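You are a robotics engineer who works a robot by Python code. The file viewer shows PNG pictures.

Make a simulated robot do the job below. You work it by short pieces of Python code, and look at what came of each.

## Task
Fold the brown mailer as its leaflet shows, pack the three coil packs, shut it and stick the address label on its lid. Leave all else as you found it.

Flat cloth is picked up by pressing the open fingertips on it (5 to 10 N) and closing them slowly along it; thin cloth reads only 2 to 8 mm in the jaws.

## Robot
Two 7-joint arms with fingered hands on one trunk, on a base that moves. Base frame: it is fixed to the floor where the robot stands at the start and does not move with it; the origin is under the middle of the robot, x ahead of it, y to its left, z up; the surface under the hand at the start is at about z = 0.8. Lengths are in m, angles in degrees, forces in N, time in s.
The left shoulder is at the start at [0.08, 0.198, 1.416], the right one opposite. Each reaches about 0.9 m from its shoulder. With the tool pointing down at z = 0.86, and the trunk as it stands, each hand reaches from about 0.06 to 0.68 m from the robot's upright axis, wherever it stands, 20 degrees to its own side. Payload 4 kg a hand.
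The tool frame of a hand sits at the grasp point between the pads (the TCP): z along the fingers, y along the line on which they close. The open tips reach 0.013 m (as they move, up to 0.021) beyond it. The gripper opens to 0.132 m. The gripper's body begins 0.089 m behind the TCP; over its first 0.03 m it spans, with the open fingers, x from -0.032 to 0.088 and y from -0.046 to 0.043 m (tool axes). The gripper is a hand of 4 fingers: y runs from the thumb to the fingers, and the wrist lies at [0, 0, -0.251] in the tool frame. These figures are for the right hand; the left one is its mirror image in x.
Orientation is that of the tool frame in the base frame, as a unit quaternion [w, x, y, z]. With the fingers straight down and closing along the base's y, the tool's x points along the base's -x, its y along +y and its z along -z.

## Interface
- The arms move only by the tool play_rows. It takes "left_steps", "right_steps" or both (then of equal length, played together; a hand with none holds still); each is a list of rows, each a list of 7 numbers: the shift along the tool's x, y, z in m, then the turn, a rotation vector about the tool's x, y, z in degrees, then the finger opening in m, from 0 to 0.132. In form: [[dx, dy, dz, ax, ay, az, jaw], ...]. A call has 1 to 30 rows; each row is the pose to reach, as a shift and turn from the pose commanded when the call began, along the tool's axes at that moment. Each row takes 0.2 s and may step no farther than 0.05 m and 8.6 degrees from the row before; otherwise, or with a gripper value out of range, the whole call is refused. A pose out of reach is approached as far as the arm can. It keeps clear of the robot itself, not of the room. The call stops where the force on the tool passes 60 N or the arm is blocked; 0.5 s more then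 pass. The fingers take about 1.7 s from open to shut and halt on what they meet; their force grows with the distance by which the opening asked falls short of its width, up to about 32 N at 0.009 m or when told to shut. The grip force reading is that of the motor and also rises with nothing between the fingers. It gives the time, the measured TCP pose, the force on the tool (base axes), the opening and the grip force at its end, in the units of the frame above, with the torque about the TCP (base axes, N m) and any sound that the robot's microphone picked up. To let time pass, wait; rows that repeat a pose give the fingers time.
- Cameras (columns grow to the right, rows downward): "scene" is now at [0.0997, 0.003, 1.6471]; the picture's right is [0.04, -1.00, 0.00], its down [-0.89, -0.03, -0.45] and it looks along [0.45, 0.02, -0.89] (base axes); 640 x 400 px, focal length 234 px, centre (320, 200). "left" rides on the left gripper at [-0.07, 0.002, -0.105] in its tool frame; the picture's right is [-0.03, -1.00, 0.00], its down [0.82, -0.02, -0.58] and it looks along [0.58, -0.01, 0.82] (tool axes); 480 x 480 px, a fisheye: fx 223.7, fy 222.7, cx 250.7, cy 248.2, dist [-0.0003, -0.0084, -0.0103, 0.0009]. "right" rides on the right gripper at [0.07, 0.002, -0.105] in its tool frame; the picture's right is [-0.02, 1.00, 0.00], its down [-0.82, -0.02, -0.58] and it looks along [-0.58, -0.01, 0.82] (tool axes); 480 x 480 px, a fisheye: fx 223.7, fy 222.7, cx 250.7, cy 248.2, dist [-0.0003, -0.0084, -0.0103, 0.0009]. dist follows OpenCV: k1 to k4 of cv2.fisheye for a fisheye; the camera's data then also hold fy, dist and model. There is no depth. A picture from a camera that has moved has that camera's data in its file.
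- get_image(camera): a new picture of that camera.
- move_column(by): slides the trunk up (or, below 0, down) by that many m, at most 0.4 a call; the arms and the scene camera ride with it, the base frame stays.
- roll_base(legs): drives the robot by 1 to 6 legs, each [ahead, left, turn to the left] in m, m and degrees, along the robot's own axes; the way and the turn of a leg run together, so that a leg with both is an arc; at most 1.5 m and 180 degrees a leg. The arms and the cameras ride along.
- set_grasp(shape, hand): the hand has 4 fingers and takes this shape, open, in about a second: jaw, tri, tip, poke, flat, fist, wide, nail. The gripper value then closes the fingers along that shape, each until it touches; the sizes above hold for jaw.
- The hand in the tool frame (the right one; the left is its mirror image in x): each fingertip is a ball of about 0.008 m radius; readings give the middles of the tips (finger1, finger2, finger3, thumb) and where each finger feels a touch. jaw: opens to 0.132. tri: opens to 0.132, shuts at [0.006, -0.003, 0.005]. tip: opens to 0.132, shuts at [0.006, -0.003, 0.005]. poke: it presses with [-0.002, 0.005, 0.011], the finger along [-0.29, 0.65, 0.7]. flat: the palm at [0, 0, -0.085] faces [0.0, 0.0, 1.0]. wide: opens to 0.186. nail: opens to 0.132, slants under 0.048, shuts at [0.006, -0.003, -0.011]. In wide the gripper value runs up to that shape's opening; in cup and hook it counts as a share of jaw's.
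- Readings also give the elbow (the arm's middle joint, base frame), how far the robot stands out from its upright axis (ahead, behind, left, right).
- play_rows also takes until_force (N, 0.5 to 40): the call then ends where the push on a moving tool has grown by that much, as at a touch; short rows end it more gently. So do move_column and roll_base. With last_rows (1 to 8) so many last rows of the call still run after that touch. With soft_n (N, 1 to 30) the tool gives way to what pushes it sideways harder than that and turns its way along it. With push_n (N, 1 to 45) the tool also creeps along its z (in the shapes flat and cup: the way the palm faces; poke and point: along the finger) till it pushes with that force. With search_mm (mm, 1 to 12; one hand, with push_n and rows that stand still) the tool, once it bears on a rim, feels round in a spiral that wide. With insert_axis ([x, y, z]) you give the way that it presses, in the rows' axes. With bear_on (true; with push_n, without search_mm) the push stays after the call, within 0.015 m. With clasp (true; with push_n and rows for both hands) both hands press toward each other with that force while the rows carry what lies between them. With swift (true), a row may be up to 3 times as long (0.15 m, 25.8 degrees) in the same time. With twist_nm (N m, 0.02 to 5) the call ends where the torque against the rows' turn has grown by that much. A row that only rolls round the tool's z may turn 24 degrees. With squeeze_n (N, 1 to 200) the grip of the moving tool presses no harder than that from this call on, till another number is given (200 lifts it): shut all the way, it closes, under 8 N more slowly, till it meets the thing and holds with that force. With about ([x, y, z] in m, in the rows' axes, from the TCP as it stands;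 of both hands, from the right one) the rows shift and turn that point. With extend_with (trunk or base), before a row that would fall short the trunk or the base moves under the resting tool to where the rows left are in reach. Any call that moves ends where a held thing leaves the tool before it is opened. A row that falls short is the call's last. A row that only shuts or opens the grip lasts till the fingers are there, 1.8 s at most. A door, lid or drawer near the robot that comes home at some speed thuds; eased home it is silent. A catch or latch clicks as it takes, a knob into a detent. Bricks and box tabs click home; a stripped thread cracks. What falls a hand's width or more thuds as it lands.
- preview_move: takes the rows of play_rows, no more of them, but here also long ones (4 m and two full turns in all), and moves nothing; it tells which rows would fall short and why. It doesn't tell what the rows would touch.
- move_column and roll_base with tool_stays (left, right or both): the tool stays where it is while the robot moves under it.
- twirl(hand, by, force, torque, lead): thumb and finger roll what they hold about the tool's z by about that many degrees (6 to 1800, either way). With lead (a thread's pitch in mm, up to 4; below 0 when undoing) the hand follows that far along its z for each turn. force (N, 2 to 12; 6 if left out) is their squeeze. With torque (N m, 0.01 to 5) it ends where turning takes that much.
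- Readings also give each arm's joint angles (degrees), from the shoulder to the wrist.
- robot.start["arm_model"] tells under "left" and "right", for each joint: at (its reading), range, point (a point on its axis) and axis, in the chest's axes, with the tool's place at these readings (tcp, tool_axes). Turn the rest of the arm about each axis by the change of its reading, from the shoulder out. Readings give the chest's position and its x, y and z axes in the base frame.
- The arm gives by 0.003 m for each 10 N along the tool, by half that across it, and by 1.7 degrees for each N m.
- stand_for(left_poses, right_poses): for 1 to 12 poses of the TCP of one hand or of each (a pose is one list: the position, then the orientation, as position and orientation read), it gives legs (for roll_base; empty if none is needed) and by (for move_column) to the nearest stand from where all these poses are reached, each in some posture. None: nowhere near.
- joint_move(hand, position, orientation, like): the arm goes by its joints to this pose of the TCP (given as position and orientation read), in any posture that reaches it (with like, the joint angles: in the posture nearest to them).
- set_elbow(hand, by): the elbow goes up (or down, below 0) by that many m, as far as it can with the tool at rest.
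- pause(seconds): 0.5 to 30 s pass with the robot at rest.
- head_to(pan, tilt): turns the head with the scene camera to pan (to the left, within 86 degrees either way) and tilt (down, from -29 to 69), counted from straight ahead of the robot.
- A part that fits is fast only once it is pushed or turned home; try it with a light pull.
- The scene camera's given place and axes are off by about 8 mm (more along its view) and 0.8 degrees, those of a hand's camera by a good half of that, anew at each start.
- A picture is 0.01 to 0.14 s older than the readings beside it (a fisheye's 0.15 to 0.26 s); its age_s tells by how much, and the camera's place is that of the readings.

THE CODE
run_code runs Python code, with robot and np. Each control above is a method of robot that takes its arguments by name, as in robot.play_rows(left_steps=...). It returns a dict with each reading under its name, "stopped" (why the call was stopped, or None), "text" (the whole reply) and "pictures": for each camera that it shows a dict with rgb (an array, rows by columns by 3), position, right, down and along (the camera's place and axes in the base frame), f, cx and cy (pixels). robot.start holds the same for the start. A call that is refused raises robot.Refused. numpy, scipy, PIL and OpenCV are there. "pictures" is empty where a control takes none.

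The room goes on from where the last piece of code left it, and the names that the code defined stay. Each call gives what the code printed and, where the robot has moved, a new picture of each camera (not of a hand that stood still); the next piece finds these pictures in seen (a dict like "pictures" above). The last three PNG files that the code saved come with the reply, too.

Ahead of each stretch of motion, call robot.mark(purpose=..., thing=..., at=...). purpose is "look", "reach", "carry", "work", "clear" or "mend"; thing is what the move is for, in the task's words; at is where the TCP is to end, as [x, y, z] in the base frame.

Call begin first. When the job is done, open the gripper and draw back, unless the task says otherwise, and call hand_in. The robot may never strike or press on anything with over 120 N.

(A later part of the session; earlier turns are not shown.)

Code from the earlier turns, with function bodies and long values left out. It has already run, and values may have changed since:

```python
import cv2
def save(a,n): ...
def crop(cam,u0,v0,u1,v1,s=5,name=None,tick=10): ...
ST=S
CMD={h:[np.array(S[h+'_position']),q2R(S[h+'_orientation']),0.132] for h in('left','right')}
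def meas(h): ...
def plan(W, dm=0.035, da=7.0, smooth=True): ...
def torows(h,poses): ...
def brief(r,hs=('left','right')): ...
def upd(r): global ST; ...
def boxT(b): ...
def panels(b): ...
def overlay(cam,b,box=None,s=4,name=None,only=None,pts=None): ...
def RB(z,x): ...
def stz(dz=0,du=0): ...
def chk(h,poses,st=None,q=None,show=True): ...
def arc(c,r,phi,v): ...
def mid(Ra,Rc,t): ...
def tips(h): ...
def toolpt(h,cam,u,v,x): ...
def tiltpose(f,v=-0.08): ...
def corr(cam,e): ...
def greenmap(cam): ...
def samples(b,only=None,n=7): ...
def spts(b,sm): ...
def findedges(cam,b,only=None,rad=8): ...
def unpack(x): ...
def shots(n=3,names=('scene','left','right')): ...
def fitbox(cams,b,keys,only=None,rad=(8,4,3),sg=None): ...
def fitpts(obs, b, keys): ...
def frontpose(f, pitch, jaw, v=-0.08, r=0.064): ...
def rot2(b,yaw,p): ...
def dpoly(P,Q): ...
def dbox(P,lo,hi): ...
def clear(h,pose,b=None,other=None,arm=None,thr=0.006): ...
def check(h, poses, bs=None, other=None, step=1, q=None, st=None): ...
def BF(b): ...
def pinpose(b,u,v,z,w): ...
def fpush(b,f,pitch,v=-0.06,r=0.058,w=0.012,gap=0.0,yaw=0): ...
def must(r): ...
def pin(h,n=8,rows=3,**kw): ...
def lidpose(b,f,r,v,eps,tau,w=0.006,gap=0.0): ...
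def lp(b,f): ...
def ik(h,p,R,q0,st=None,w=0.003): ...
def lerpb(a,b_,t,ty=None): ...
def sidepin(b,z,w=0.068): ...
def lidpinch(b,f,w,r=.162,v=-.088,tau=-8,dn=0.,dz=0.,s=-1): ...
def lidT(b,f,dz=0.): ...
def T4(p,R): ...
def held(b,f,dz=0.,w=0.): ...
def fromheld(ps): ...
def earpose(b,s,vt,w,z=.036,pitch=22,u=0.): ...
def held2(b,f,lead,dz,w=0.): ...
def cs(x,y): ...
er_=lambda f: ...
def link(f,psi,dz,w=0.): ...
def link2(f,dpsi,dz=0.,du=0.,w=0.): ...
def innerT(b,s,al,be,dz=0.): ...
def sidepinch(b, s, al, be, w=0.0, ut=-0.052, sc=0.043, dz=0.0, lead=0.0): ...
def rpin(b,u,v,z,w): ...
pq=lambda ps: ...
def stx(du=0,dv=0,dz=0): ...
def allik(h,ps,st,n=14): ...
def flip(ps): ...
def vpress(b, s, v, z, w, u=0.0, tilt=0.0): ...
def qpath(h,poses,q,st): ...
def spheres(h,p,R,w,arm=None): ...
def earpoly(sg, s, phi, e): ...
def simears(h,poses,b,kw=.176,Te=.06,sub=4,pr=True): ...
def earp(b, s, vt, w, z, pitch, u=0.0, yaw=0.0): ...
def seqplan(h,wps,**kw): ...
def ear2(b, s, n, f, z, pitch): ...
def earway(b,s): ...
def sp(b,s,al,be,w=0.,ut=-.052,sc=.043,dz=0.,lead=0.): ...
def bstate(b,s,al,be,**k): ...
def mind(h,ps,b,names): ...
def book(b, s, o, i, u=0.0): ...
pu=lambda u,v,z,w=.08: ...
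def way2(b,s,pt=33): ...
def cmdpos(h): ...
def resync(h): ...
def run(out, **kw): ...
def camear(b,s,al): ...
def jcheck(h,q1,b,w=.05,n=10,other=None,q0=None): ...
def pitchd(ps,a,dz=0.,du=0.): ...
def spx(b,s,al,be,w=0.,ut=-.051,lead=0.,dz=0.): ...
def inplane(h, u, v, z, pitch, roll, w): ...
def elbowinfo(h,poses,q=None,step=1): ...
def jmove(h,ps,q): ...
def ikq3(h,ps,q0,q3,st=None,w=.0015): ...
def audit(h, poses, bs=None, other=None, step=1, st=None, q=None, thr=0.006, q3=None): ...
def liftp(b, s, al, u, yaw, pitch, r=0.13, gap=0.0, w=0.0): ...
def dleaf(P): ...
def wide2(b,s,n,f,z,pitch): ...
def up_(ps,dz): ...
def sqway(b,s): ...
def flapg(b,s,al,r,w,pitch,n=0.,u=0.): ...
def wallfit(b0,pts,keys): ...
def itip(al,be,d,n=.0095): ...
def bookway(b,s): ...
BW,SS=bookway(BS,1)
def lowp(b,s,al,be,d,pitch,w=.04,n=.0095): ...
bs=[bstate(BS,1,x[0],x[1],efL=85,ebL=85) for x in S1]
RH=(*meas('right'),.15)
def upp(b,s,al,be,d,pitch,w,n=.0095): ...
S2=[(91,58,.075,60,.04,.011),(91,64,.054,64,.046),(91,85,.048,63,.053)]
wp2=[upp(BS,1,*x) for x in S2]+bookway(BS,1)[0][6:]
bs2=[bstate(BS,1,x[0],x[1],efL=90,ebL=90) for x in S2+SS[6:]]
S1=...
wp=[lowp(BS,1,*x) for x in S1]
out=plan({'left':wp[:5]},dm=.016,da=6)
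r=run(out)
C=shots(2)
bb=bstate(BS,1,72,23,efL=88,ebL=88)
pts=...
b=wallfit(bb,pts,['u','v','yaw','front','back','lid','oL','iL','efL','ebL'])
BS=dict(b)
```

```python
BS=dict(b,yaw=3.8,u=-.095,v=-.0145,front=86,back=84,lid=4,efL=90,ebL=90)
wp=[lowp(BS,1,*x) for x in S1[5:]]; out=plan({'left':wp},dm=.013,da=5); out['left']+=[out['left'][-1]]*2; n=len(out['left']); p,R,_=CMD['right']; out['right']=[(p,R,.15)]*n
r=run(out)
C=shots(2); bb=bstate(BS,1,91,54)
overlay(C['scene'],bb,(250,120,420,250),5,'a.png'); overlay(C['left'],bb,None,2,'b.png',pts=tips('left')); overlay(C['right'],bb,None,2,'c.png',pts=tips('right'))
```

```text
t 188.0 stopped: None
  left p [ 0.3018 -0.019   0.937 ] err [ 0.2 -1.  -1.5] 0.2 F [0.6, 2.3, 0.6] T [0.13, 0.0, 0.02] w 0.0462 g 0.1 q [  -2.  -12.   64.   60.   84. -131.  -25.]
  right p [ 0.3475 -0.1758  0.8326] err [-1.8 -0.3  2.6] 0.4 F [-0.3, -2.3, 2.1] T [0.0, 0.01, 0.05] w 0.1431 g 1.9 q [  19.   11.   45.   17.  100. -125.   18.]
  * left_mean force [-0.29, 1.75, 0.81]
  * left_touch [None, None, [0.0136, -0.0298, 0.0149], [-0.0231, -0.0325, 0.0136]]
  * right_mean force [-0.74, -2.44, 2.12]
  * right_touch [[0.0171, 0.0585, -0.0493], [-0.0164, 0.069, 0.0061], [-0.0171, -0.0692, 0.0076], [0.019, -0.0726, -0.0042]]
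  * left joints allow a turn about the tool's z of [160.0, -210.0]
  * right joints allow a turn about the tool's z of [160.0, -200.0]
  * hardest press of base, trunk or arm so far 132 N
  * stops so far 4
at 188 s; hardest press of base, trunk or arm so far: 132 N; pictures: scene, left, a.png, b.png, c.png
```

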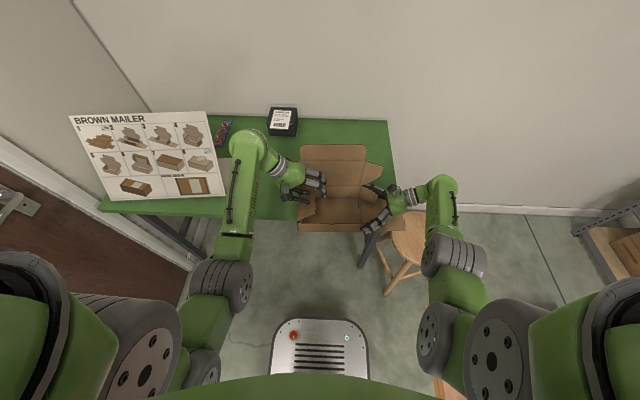

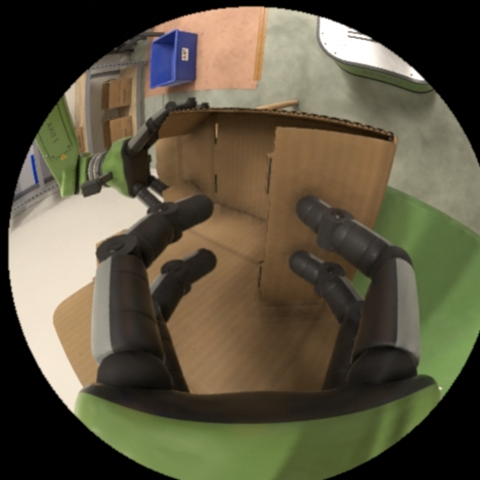

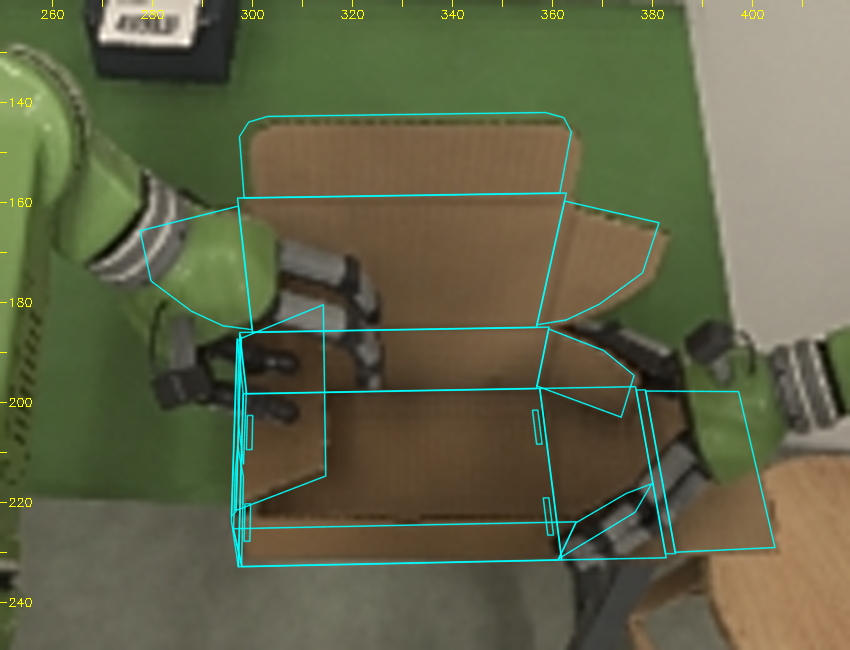

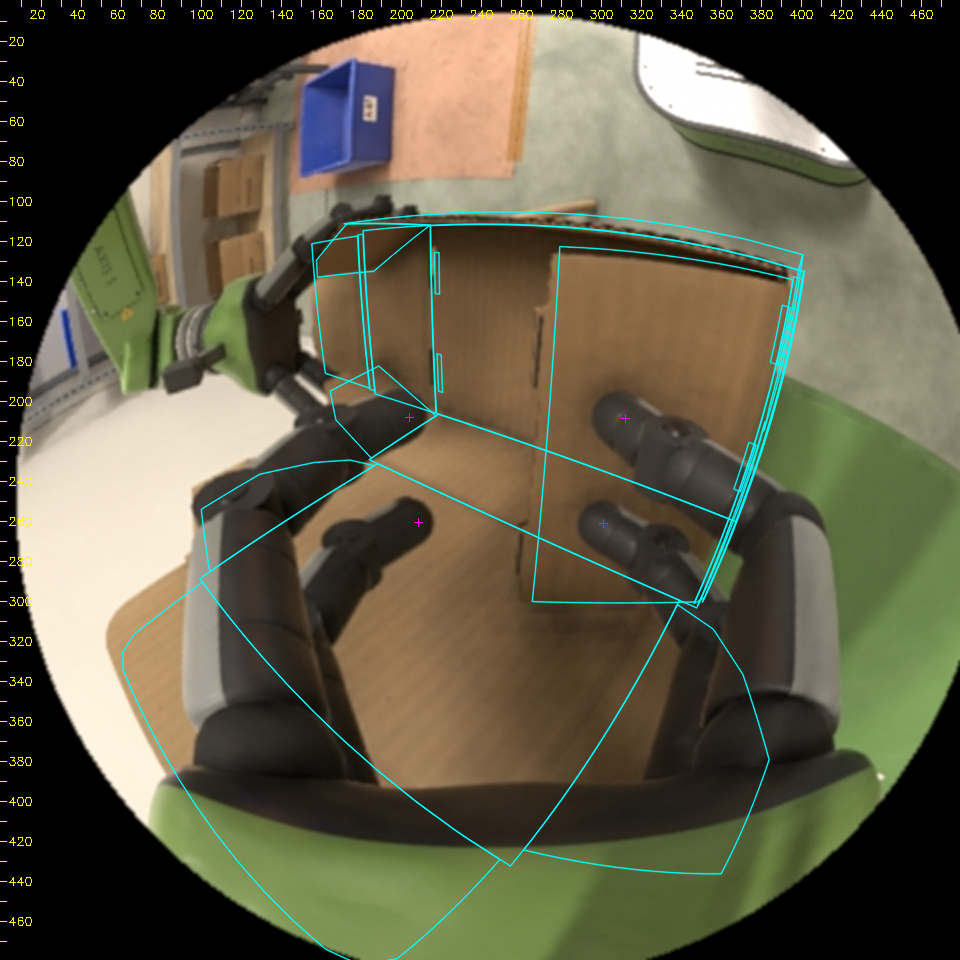

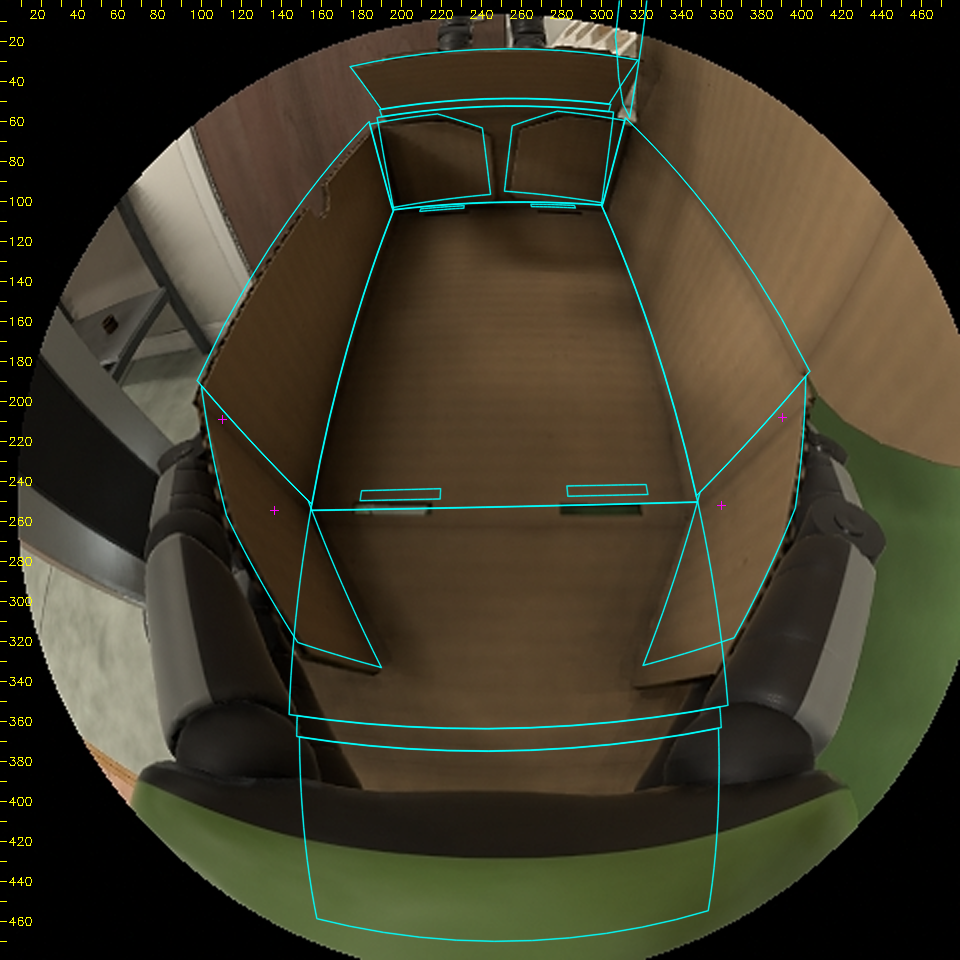

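```python
pts=[('right','front',1,97,201),('right','front',2,187,62),('right','back',1,404,197),('right','back',2,314,61),('right','slotR0',3,177,257),('right','slotR0',2,215,256),('right','slotR1',3,279,257),('right','slotR1',2,320,256),('right','slotL1',2,290,106),('right','slotL0',3,233,105),
('left','iL',1,276,126),('left','iL',2,260,303),('left','oL',1,396,140),('left','front',2,393,134),('left','slotR0',0,217,123),('left','slotR1',1,215,192)]
b=wallfit(bb,pts,['u','v','yaw','front','back','oL','iL']); BS=dict(b)
S2=[(91,58,.072,60,.045,.0105),(91,64,.054,64,.048),(91,85,.048,63,.053)]
wp2=[upp(BS,1,*x) for x in S2]+bookway(BS,1)[0][6:]
out=plan({'left':wp2[:4]},dm=.011,da=5); out['left']+=[out['left'][-1]]*2; audit('left',out['left'],None,(*meas('right'),.15),step=4)
r=run(out); brief(r,['right'])
C=shots(2); bb=bstate(BS,1,90,120)
overlay(C['left'],bb,None,2,'b.png',pts=tips('left')); overlay(C['right'],bb,(130,0,370,160),4,'c.png',pts=tips('left')); save(crop(C['right'],130,0,370,160,4),'a.png')
```

```text
[ -3.   -4.7   1.6  -2.1  -0.9   1.2   1.4  -0.9  -1.3  -0.9   0.9   0.8   1.9   0.4   2.2   1.5   1.4  -1.1 -19.9  -0.   -0.4   3.   -1.7  -0.3   0.8   1.6
  -0.2   0.8  -1.1   1.1   1.3   1. ] {'u': -0.093, 'v': -0.0212, 'yaw': 1.8404, 'front': 87.2425, 'back': 86.8241, 'oL': 89.2958, 'iL': 25.6724}
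0 l [-0.097  0.043  0.131]  [  -2  -14   70   53   81 -128  -30] []
4 l [-0.096  0.071  0.101]  [  -2  -14   70   49   72 -128  -34] []
8 l [-0.096  0.072  0.06 ]  [  -8  -13   70   44   58 -121  -37] []
10 l [-0.096  0.072  0.06 ]  [  -8  -13   70   44   58 -121  -37] []
lowest q2 -14
!! stopped in row 11 (right hand): the held thing left the tool; the commanded pose is now the measured one
t 190.7 stopped: stopped in row 11 (right hand): the held thing left the tool; the commanded pose is now the measured one
  left p [0.3026 0.0223 0.8861] err [ 1.8 -0.7  2.4] 0.0 F [-2.3, 3.4, 7.1] T [0.47, 0.14, 0.11] w 0.0762 g 0.0 q [  -9.   -7.   60.   57.   64. -135.  -25.]
  * left_mean force [-15.26, 6.62, 55.67]
  * left_touch [None, None, [0.0172, -0.0571, 0.0167], [-0.0176, -0.0499, 0.0156]]
  * right_mean force [1.92, -0.69, -1.06]
  * right_touch [[0.0174, 0.0507, -0.053], None, None, [0.0195, -0.0762, -0.0061]]
  * left joints allow a turn about the tool's z of [160.0, -210.0]
  * hardest press of base, trunk or arm so far 132 N
  * stops so far 4
  * stopped in row 11 (right hand) the held thing left the tool; the commanded pose is now the measured one
t 190.7 stopped: stopped in row 11 (right hand): the held thing left the tool; the commanded pose is now the measured one
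  right p [ 0.3513 -0.1771  0.829 ] err [ 2.  -1.6 -1. ] 0.4 F [-0.6, -2.2, 1.4] T [0.06, -0.01, 0.02] w 0.1518 g 0.0 q [  19.   11.   44.   17.  100. -125.   18.]
  * left_mean force [-15.26, 6.62, 55.67]
  * left_touch [None, None, [0.0172, -0.0571, 0.0167], [-0.0176, -0.0499, 0.0156]]
  * right_mean force [1.92, -0.69, -1.06]
  * right_touch [[0.0174, 0.0507, -0.053], None, None, [0.0195, -0.0762, -0.0061]]
  * left joints allow a turn about the tool's z of [160.0, -210.0]
  * hardest press of base, trunk or arm so far 132 N
  * stops so far 4
  * stopped in row 11 (right hand) the held thing left the tool; the commanded pose is now the measured one
at 191 s; hardest press of base, trunk or arm so far: 132 N; pictures: scene, right, left, b.png, c.png, a.png
```

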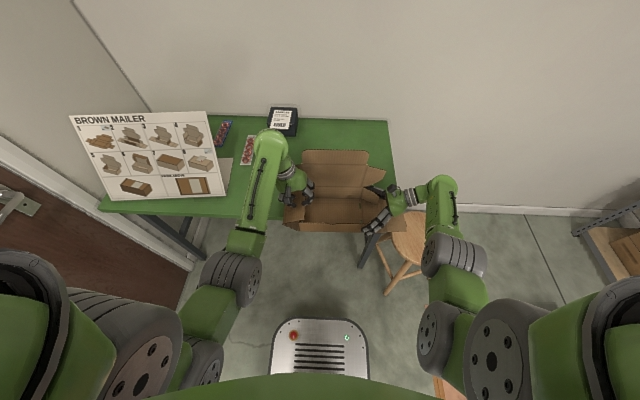

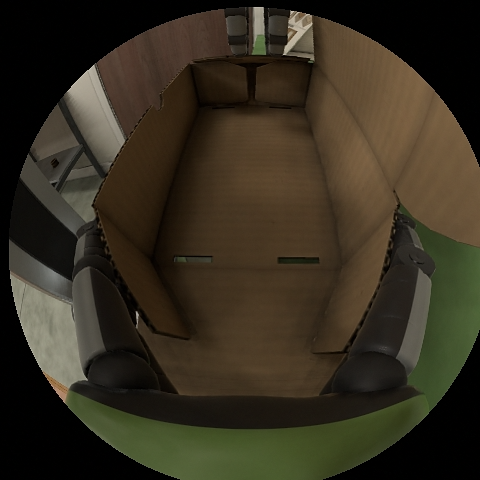

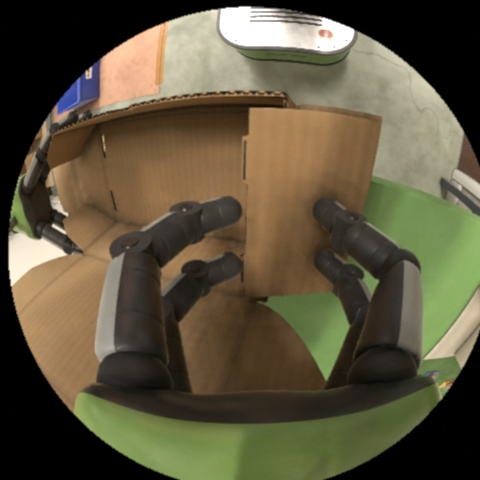

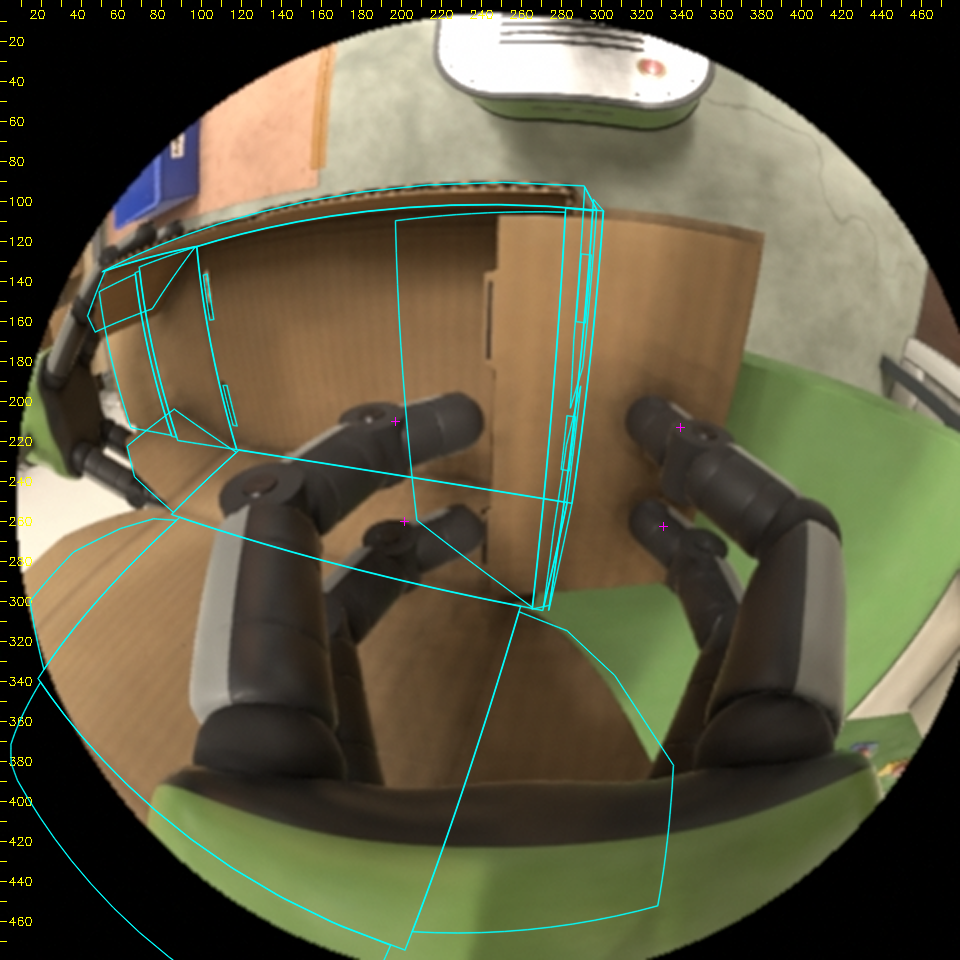

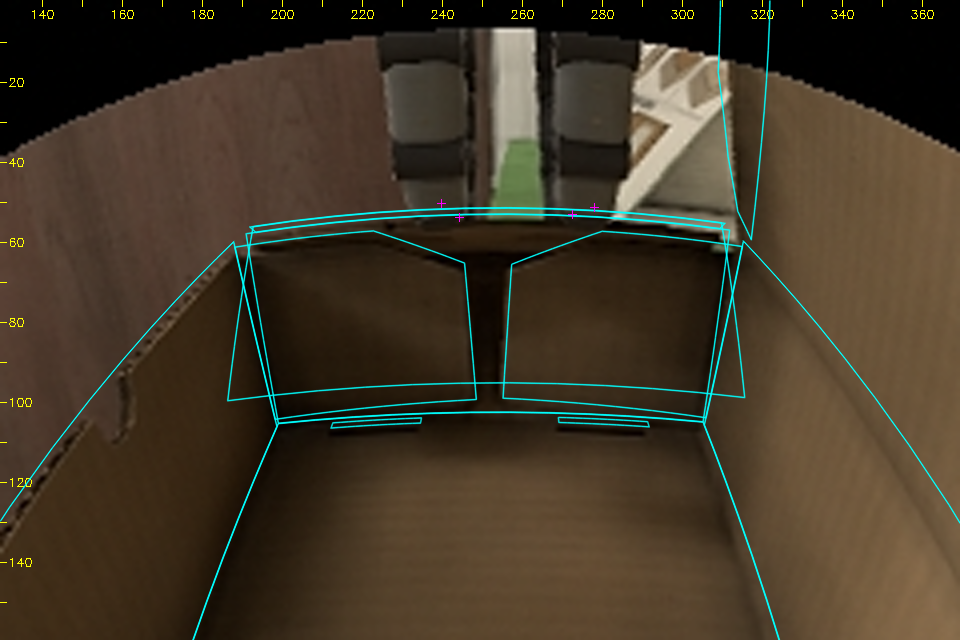

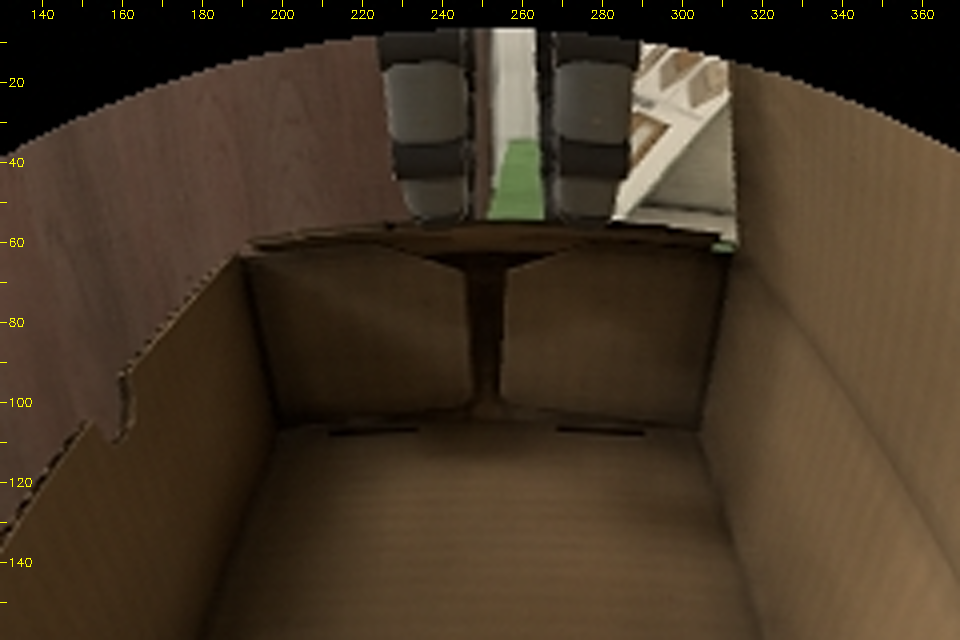

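```python
resync('right'); CMD['right'][2]=.15
r=upd(robot.pause(seconds=.5)); brief(r); print(r['left_fingertips'],CMD['left'][2])
C=shots(3); save(cv2.resize(C['left']['rgb'].astype(np.uint8),None,fx=2,fy=2,interpolation=cv2.INTER_CUBIC),'a.png')
bb=dict(BS,oL=47,sL=60,iL=60,front=90,back=89,yaw=1.5,v=-.024)
overlay(C['left'],bb,None,2,'b.png',pts=tips('left')); overlay(C['right'],bb,None,2,'c.png',pts=tips('left'))
F,R0=BF(bb); print(((tips('left')-F(0,0,0))@R0).round(3))
```

```text
t 191.9 stopped: None
  left p [0.3027 0.0205 0.889 ] err [ 1.9 -2.5  5.3] 1.2 F [-1.2, -0.4, 11.2] T [0.24, 0.13, 0.05] w 0.044 g 0.1 q [  -8.   -7.   60.   57.   65. -134.  -26.]
  right p [ 0.3473 -0.1756  0.8301] err [-1.7 -1.1  0.5] 0.1 F [0.3, -0.6, 0.4] T [-0.01, 0.02, 0.05] w 0.1497 g 0.1 q [  19.   11.   44.   17.  100. -125.   18.]
  * left_mean force [-0.68, 2.28, 7.86]
  * left_touch [None, None, [0.0153, -0.0266, 0.0125], [-0.0216, -0.032, 0.0124]]
  * right_mean force [0.31, -1.94, 0.38]
  * right_touch [[0.0161, 0.0536, -0.0505], None, None, [0.0183, -0.0547, -0.0452]]
  * hardest press of base, trunk or arm so far 132 N
  * stops so far 4
[[-0.0181, 0.031, 0.005], [0.0181, 0.0308, 0.0057], [0.0176, -0.0254, 0.0041], [-0.0184, -0.0284, 0.0046]] 0.0463562391007381
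[[-0.011  0.066  0.092]
 [ 0.026  0.066  0.091]
 [ 0.025  0.121  0.079]
 [-0.011  0.123  0.077]]
at 192 s; hardest press of base, trunk or arm so far: 132 N; pictures: scene, left, a.png, b.png, c.png
```

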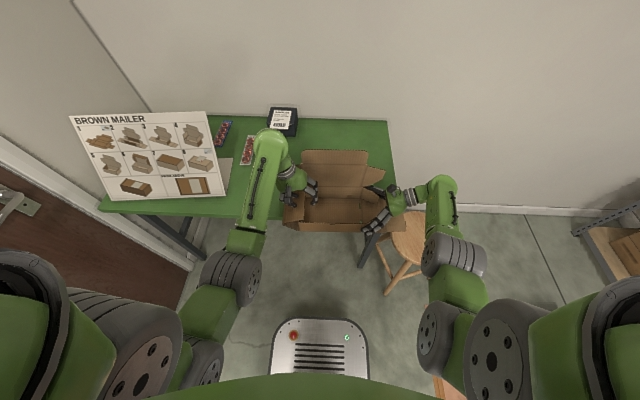

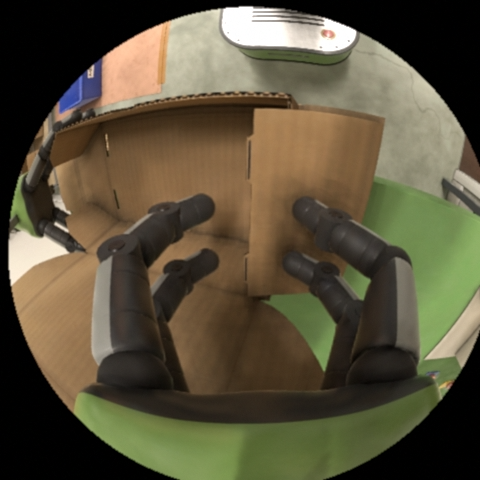

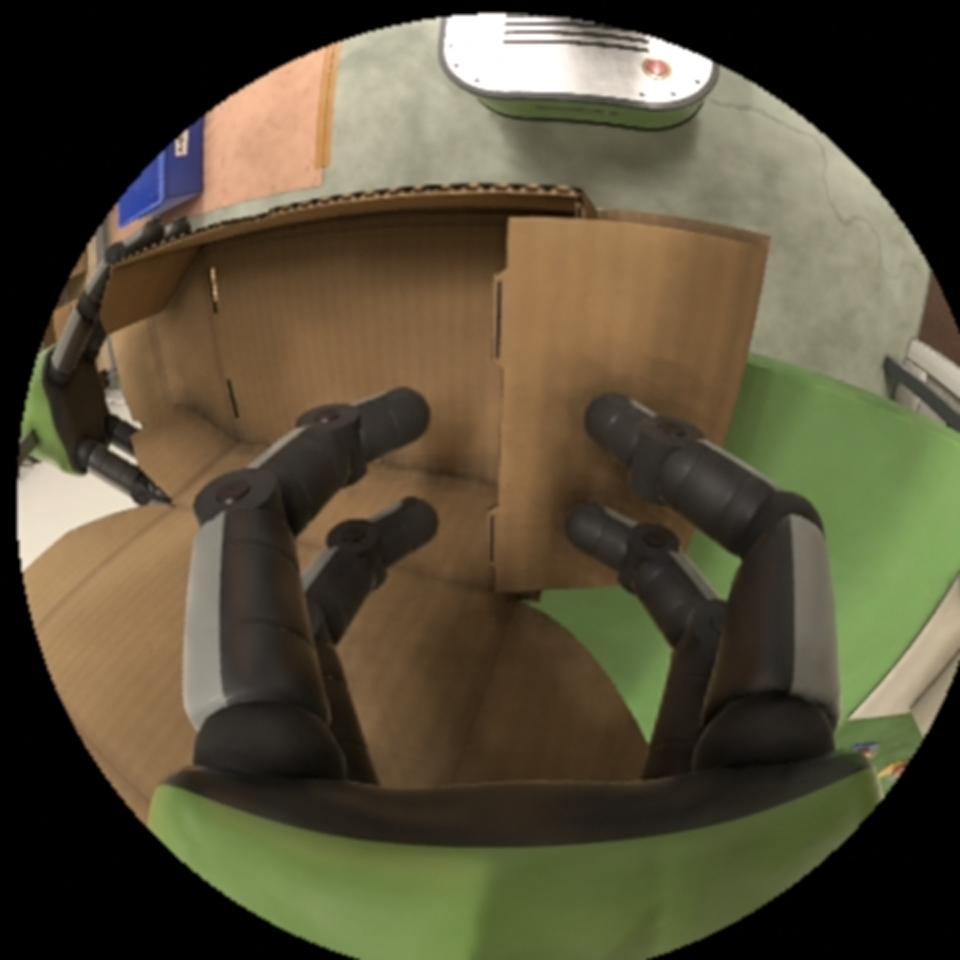

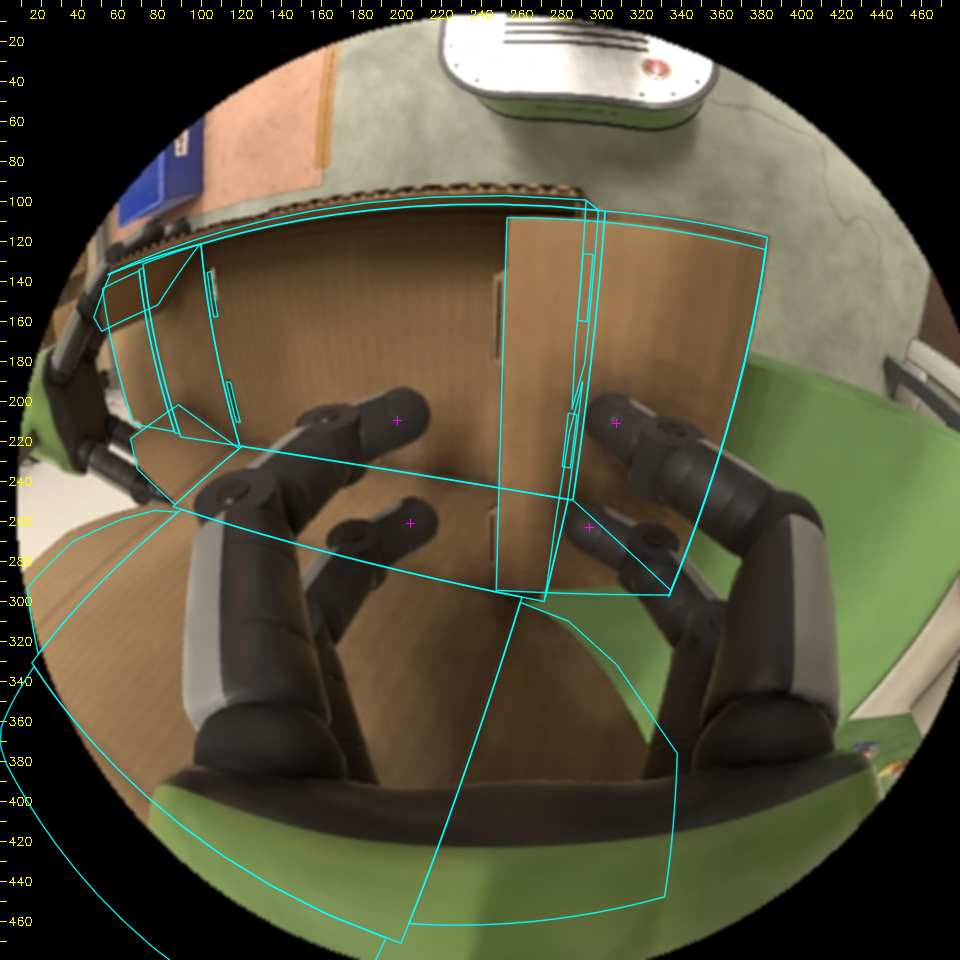

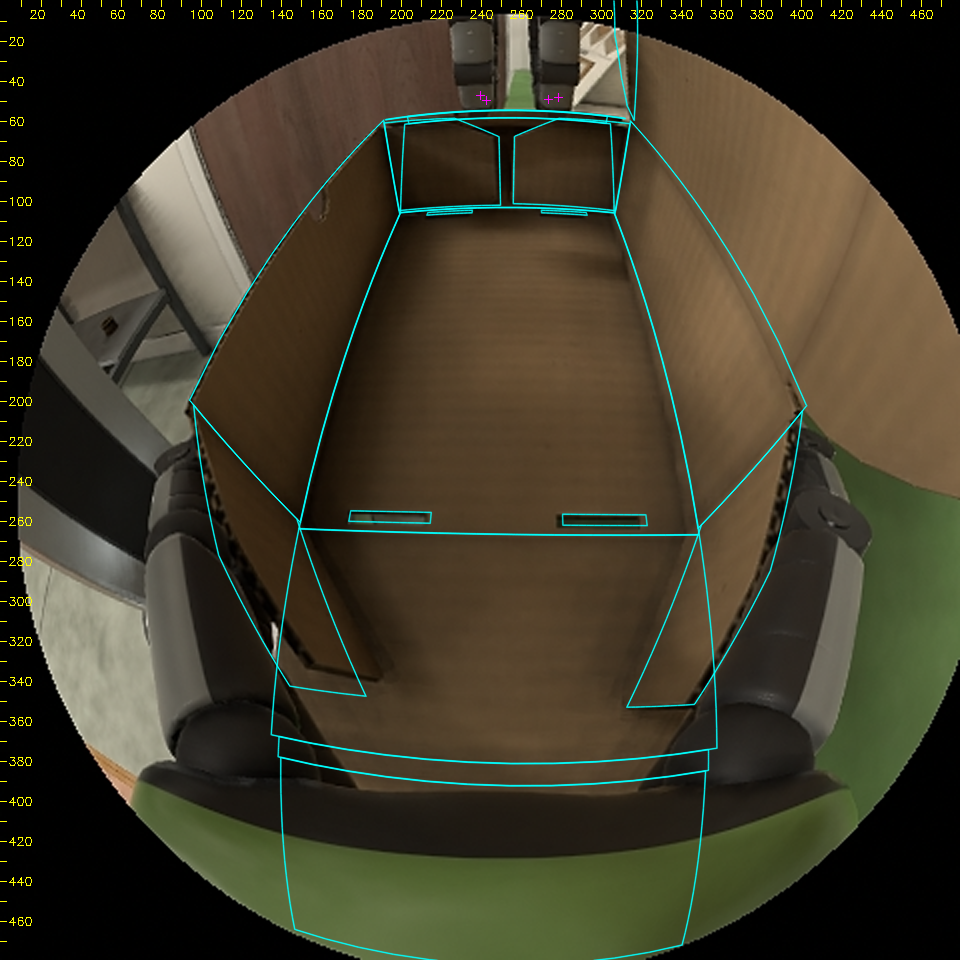

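```python
C=shots(4)
print(type(C), list(C.keys()) if isinstance(C,dict) else None)
from PIL import Image
for k in C:
    im=Image.fromarray(np.clip(C[k]['rgb'],0,255).astype(np.uint8)); im=im.resize((im.width*2,im.height*2),Image.LANCZOS); im.save(k+'_now.png')
```

```text
<class 'dict'> ['scene', 'left', 'right']
at 192 s; hardest press of base, trunk or arm so far: 132 N; pictures: scene_now.png, left_now.png, right_now.png
```

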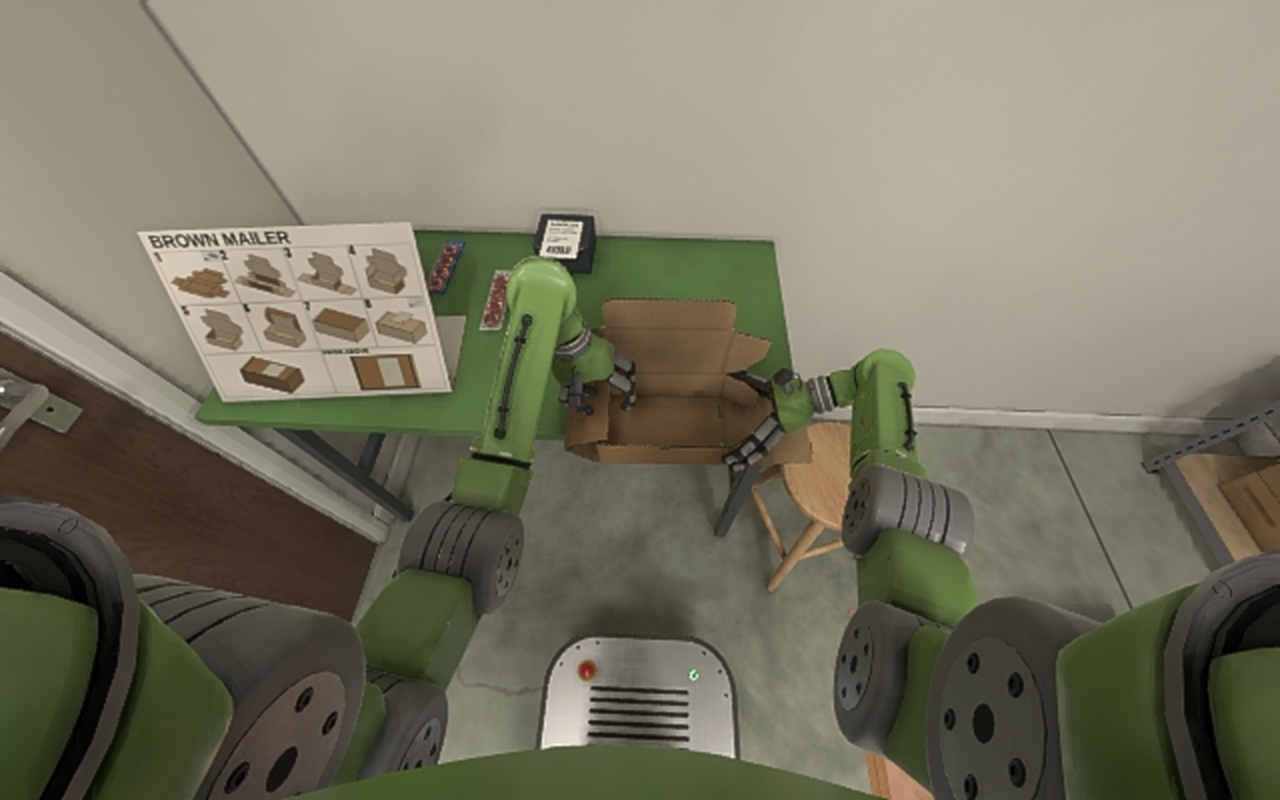

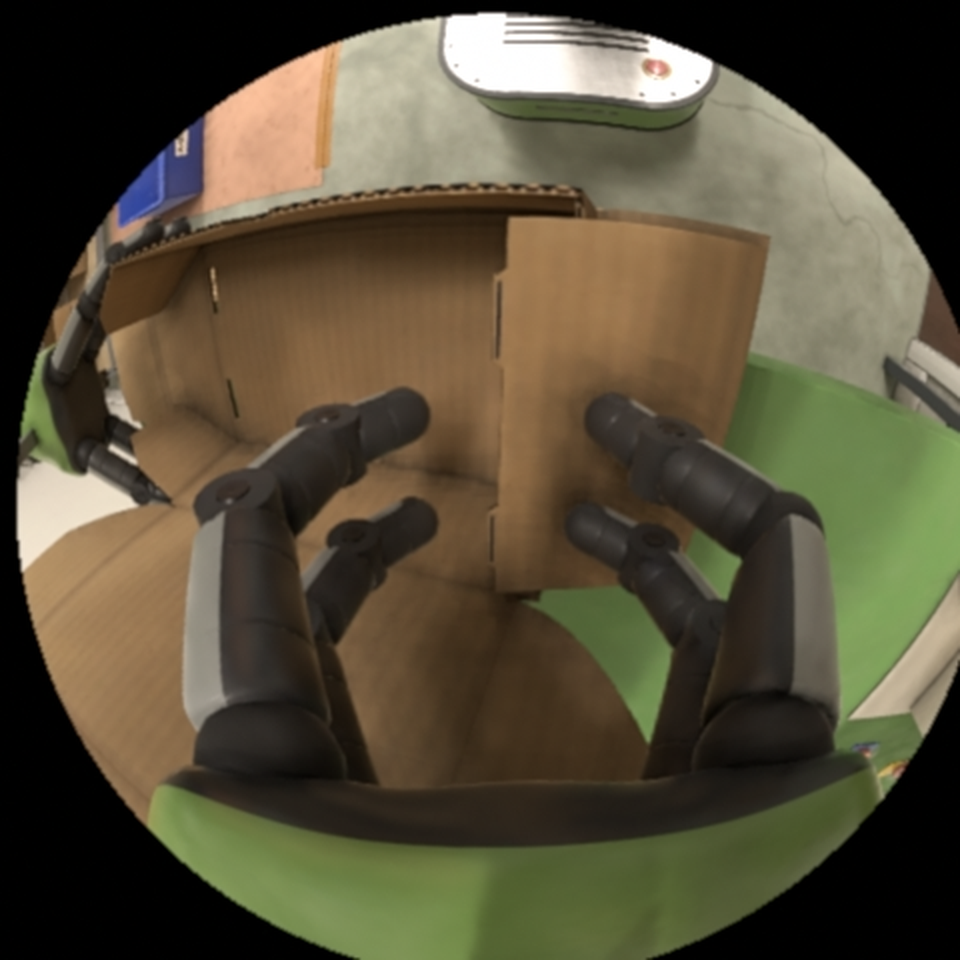

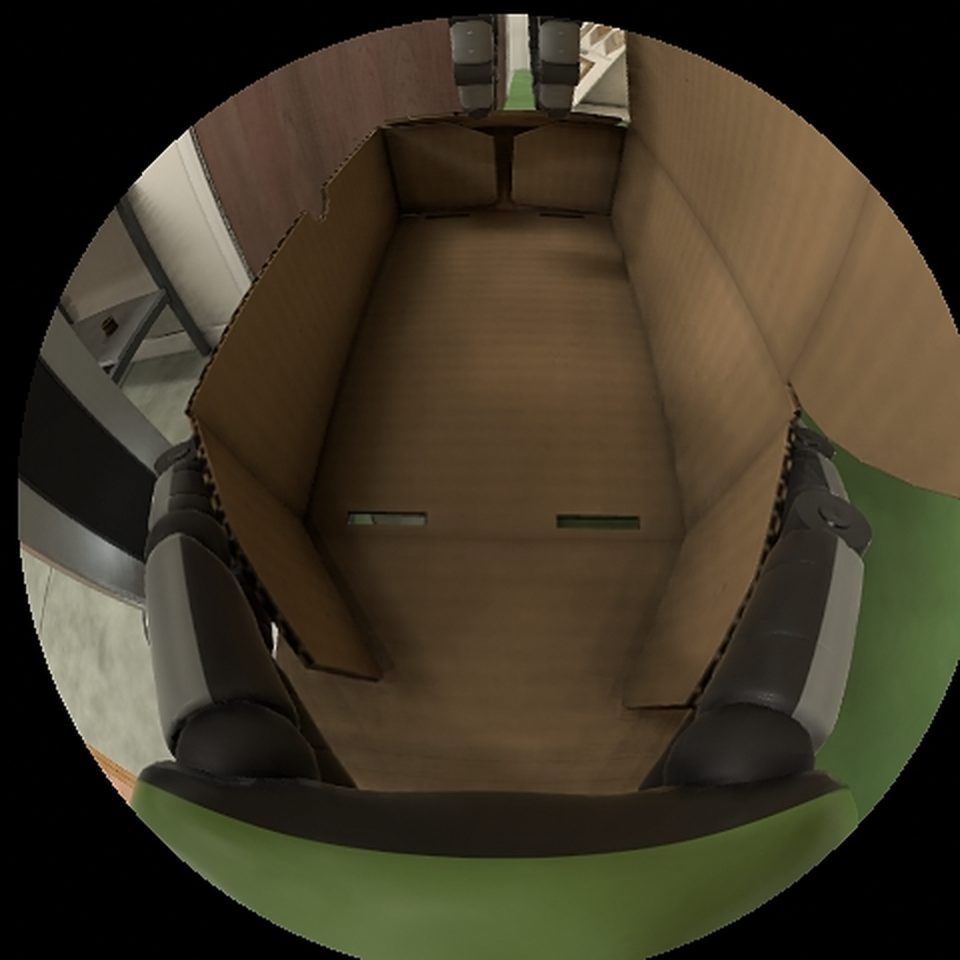

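```python
overlay(C['left'],bb,(200,70,420,330),4,'a.png',only=['front','back','iL','sL','base'])
overlay(C['right'],bb,(160,20,350,140),6,'b.png',only=['front','back','iL','efL','ebL','base','slotL0','slotL1'])
crop(C['right'],160,20,350,140,6,'c.png')
F,R0=BF(bb); o0=F(0,0,0)
def inbox(P,b=None):
    F,R0=BF(b or bb); return (np.array(P)-F(0,0,0))@R0
print(inbox(tips('left')).round(4)); print(inbox(tips('right')).round(4))
print(CMD['left'], cmdpos('left'), meas('left')[0])
print({k:ST[k] for k in ST if k.startswith('left') and k not in('left_joint angles',)})
```

```text
[[-0.0106  0.0656  0.0918]
 [ 0.0256  0.0659  0.0914]
 [ 0.0248  0.1207  0.0788]
 [-0.0112  0.1231  0.0772]]
[[ 0.0814 -0.0916  0.0451]
 [ 0.0825 -0.1092  0.0137]
 [-0.0832 -0.1153  0.015 ]
 [-0.0834 -0.0981  0.047 ]]
[array([0.3008, 0.023 , 0.8837]), array([[ 0.9624,  0.2636,  0.065 ],
       [ 0.2715, -0.9361, -0.2236],
       [ 0.0019,  0.2328, -0.9725]]), 0.0463562391007381] [0.3011 0.023  0.8838] [0.3027 0.0205 0.889 ]
{'left_position': [0.3027, 0.0205, 0.889], 'left_orientation': [0.125, 0.983, 0.133, 0.022], 'left_wrist_force': [-1.2, -0.4, 11.2], 'left_ft_torque': [0.24, 0.13, 0.05], 'left_gripper_width': 0.044, 'left_grip_force': 0.1, 'left_shape': 'jaw', 'left_fingertips': [[-0.0181, 0.031, 0.005], [0.0181, 0.0308, 0.0057], [0.0176, -0.0254, 0.0041], [-0.0184, -0.0284, 0.0046]], 'left_elbow': [-0.0155, 0.0577, 1.0673], "left joints allow a turn about the tool's z of": [160.0, -210.0], 'left_touch': [None, None, [0.0153, -0.0266, 0.0125], [-0.0216, -0.032, 0.0124]], 'left_mean force': [-0.68, 2.28, 7.86], 'left_still pressing with': 25}
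at 192 s; hardest press of base, trunk or arm so far: 132 N; pictures: scene, a.png, b.png, c.png
```

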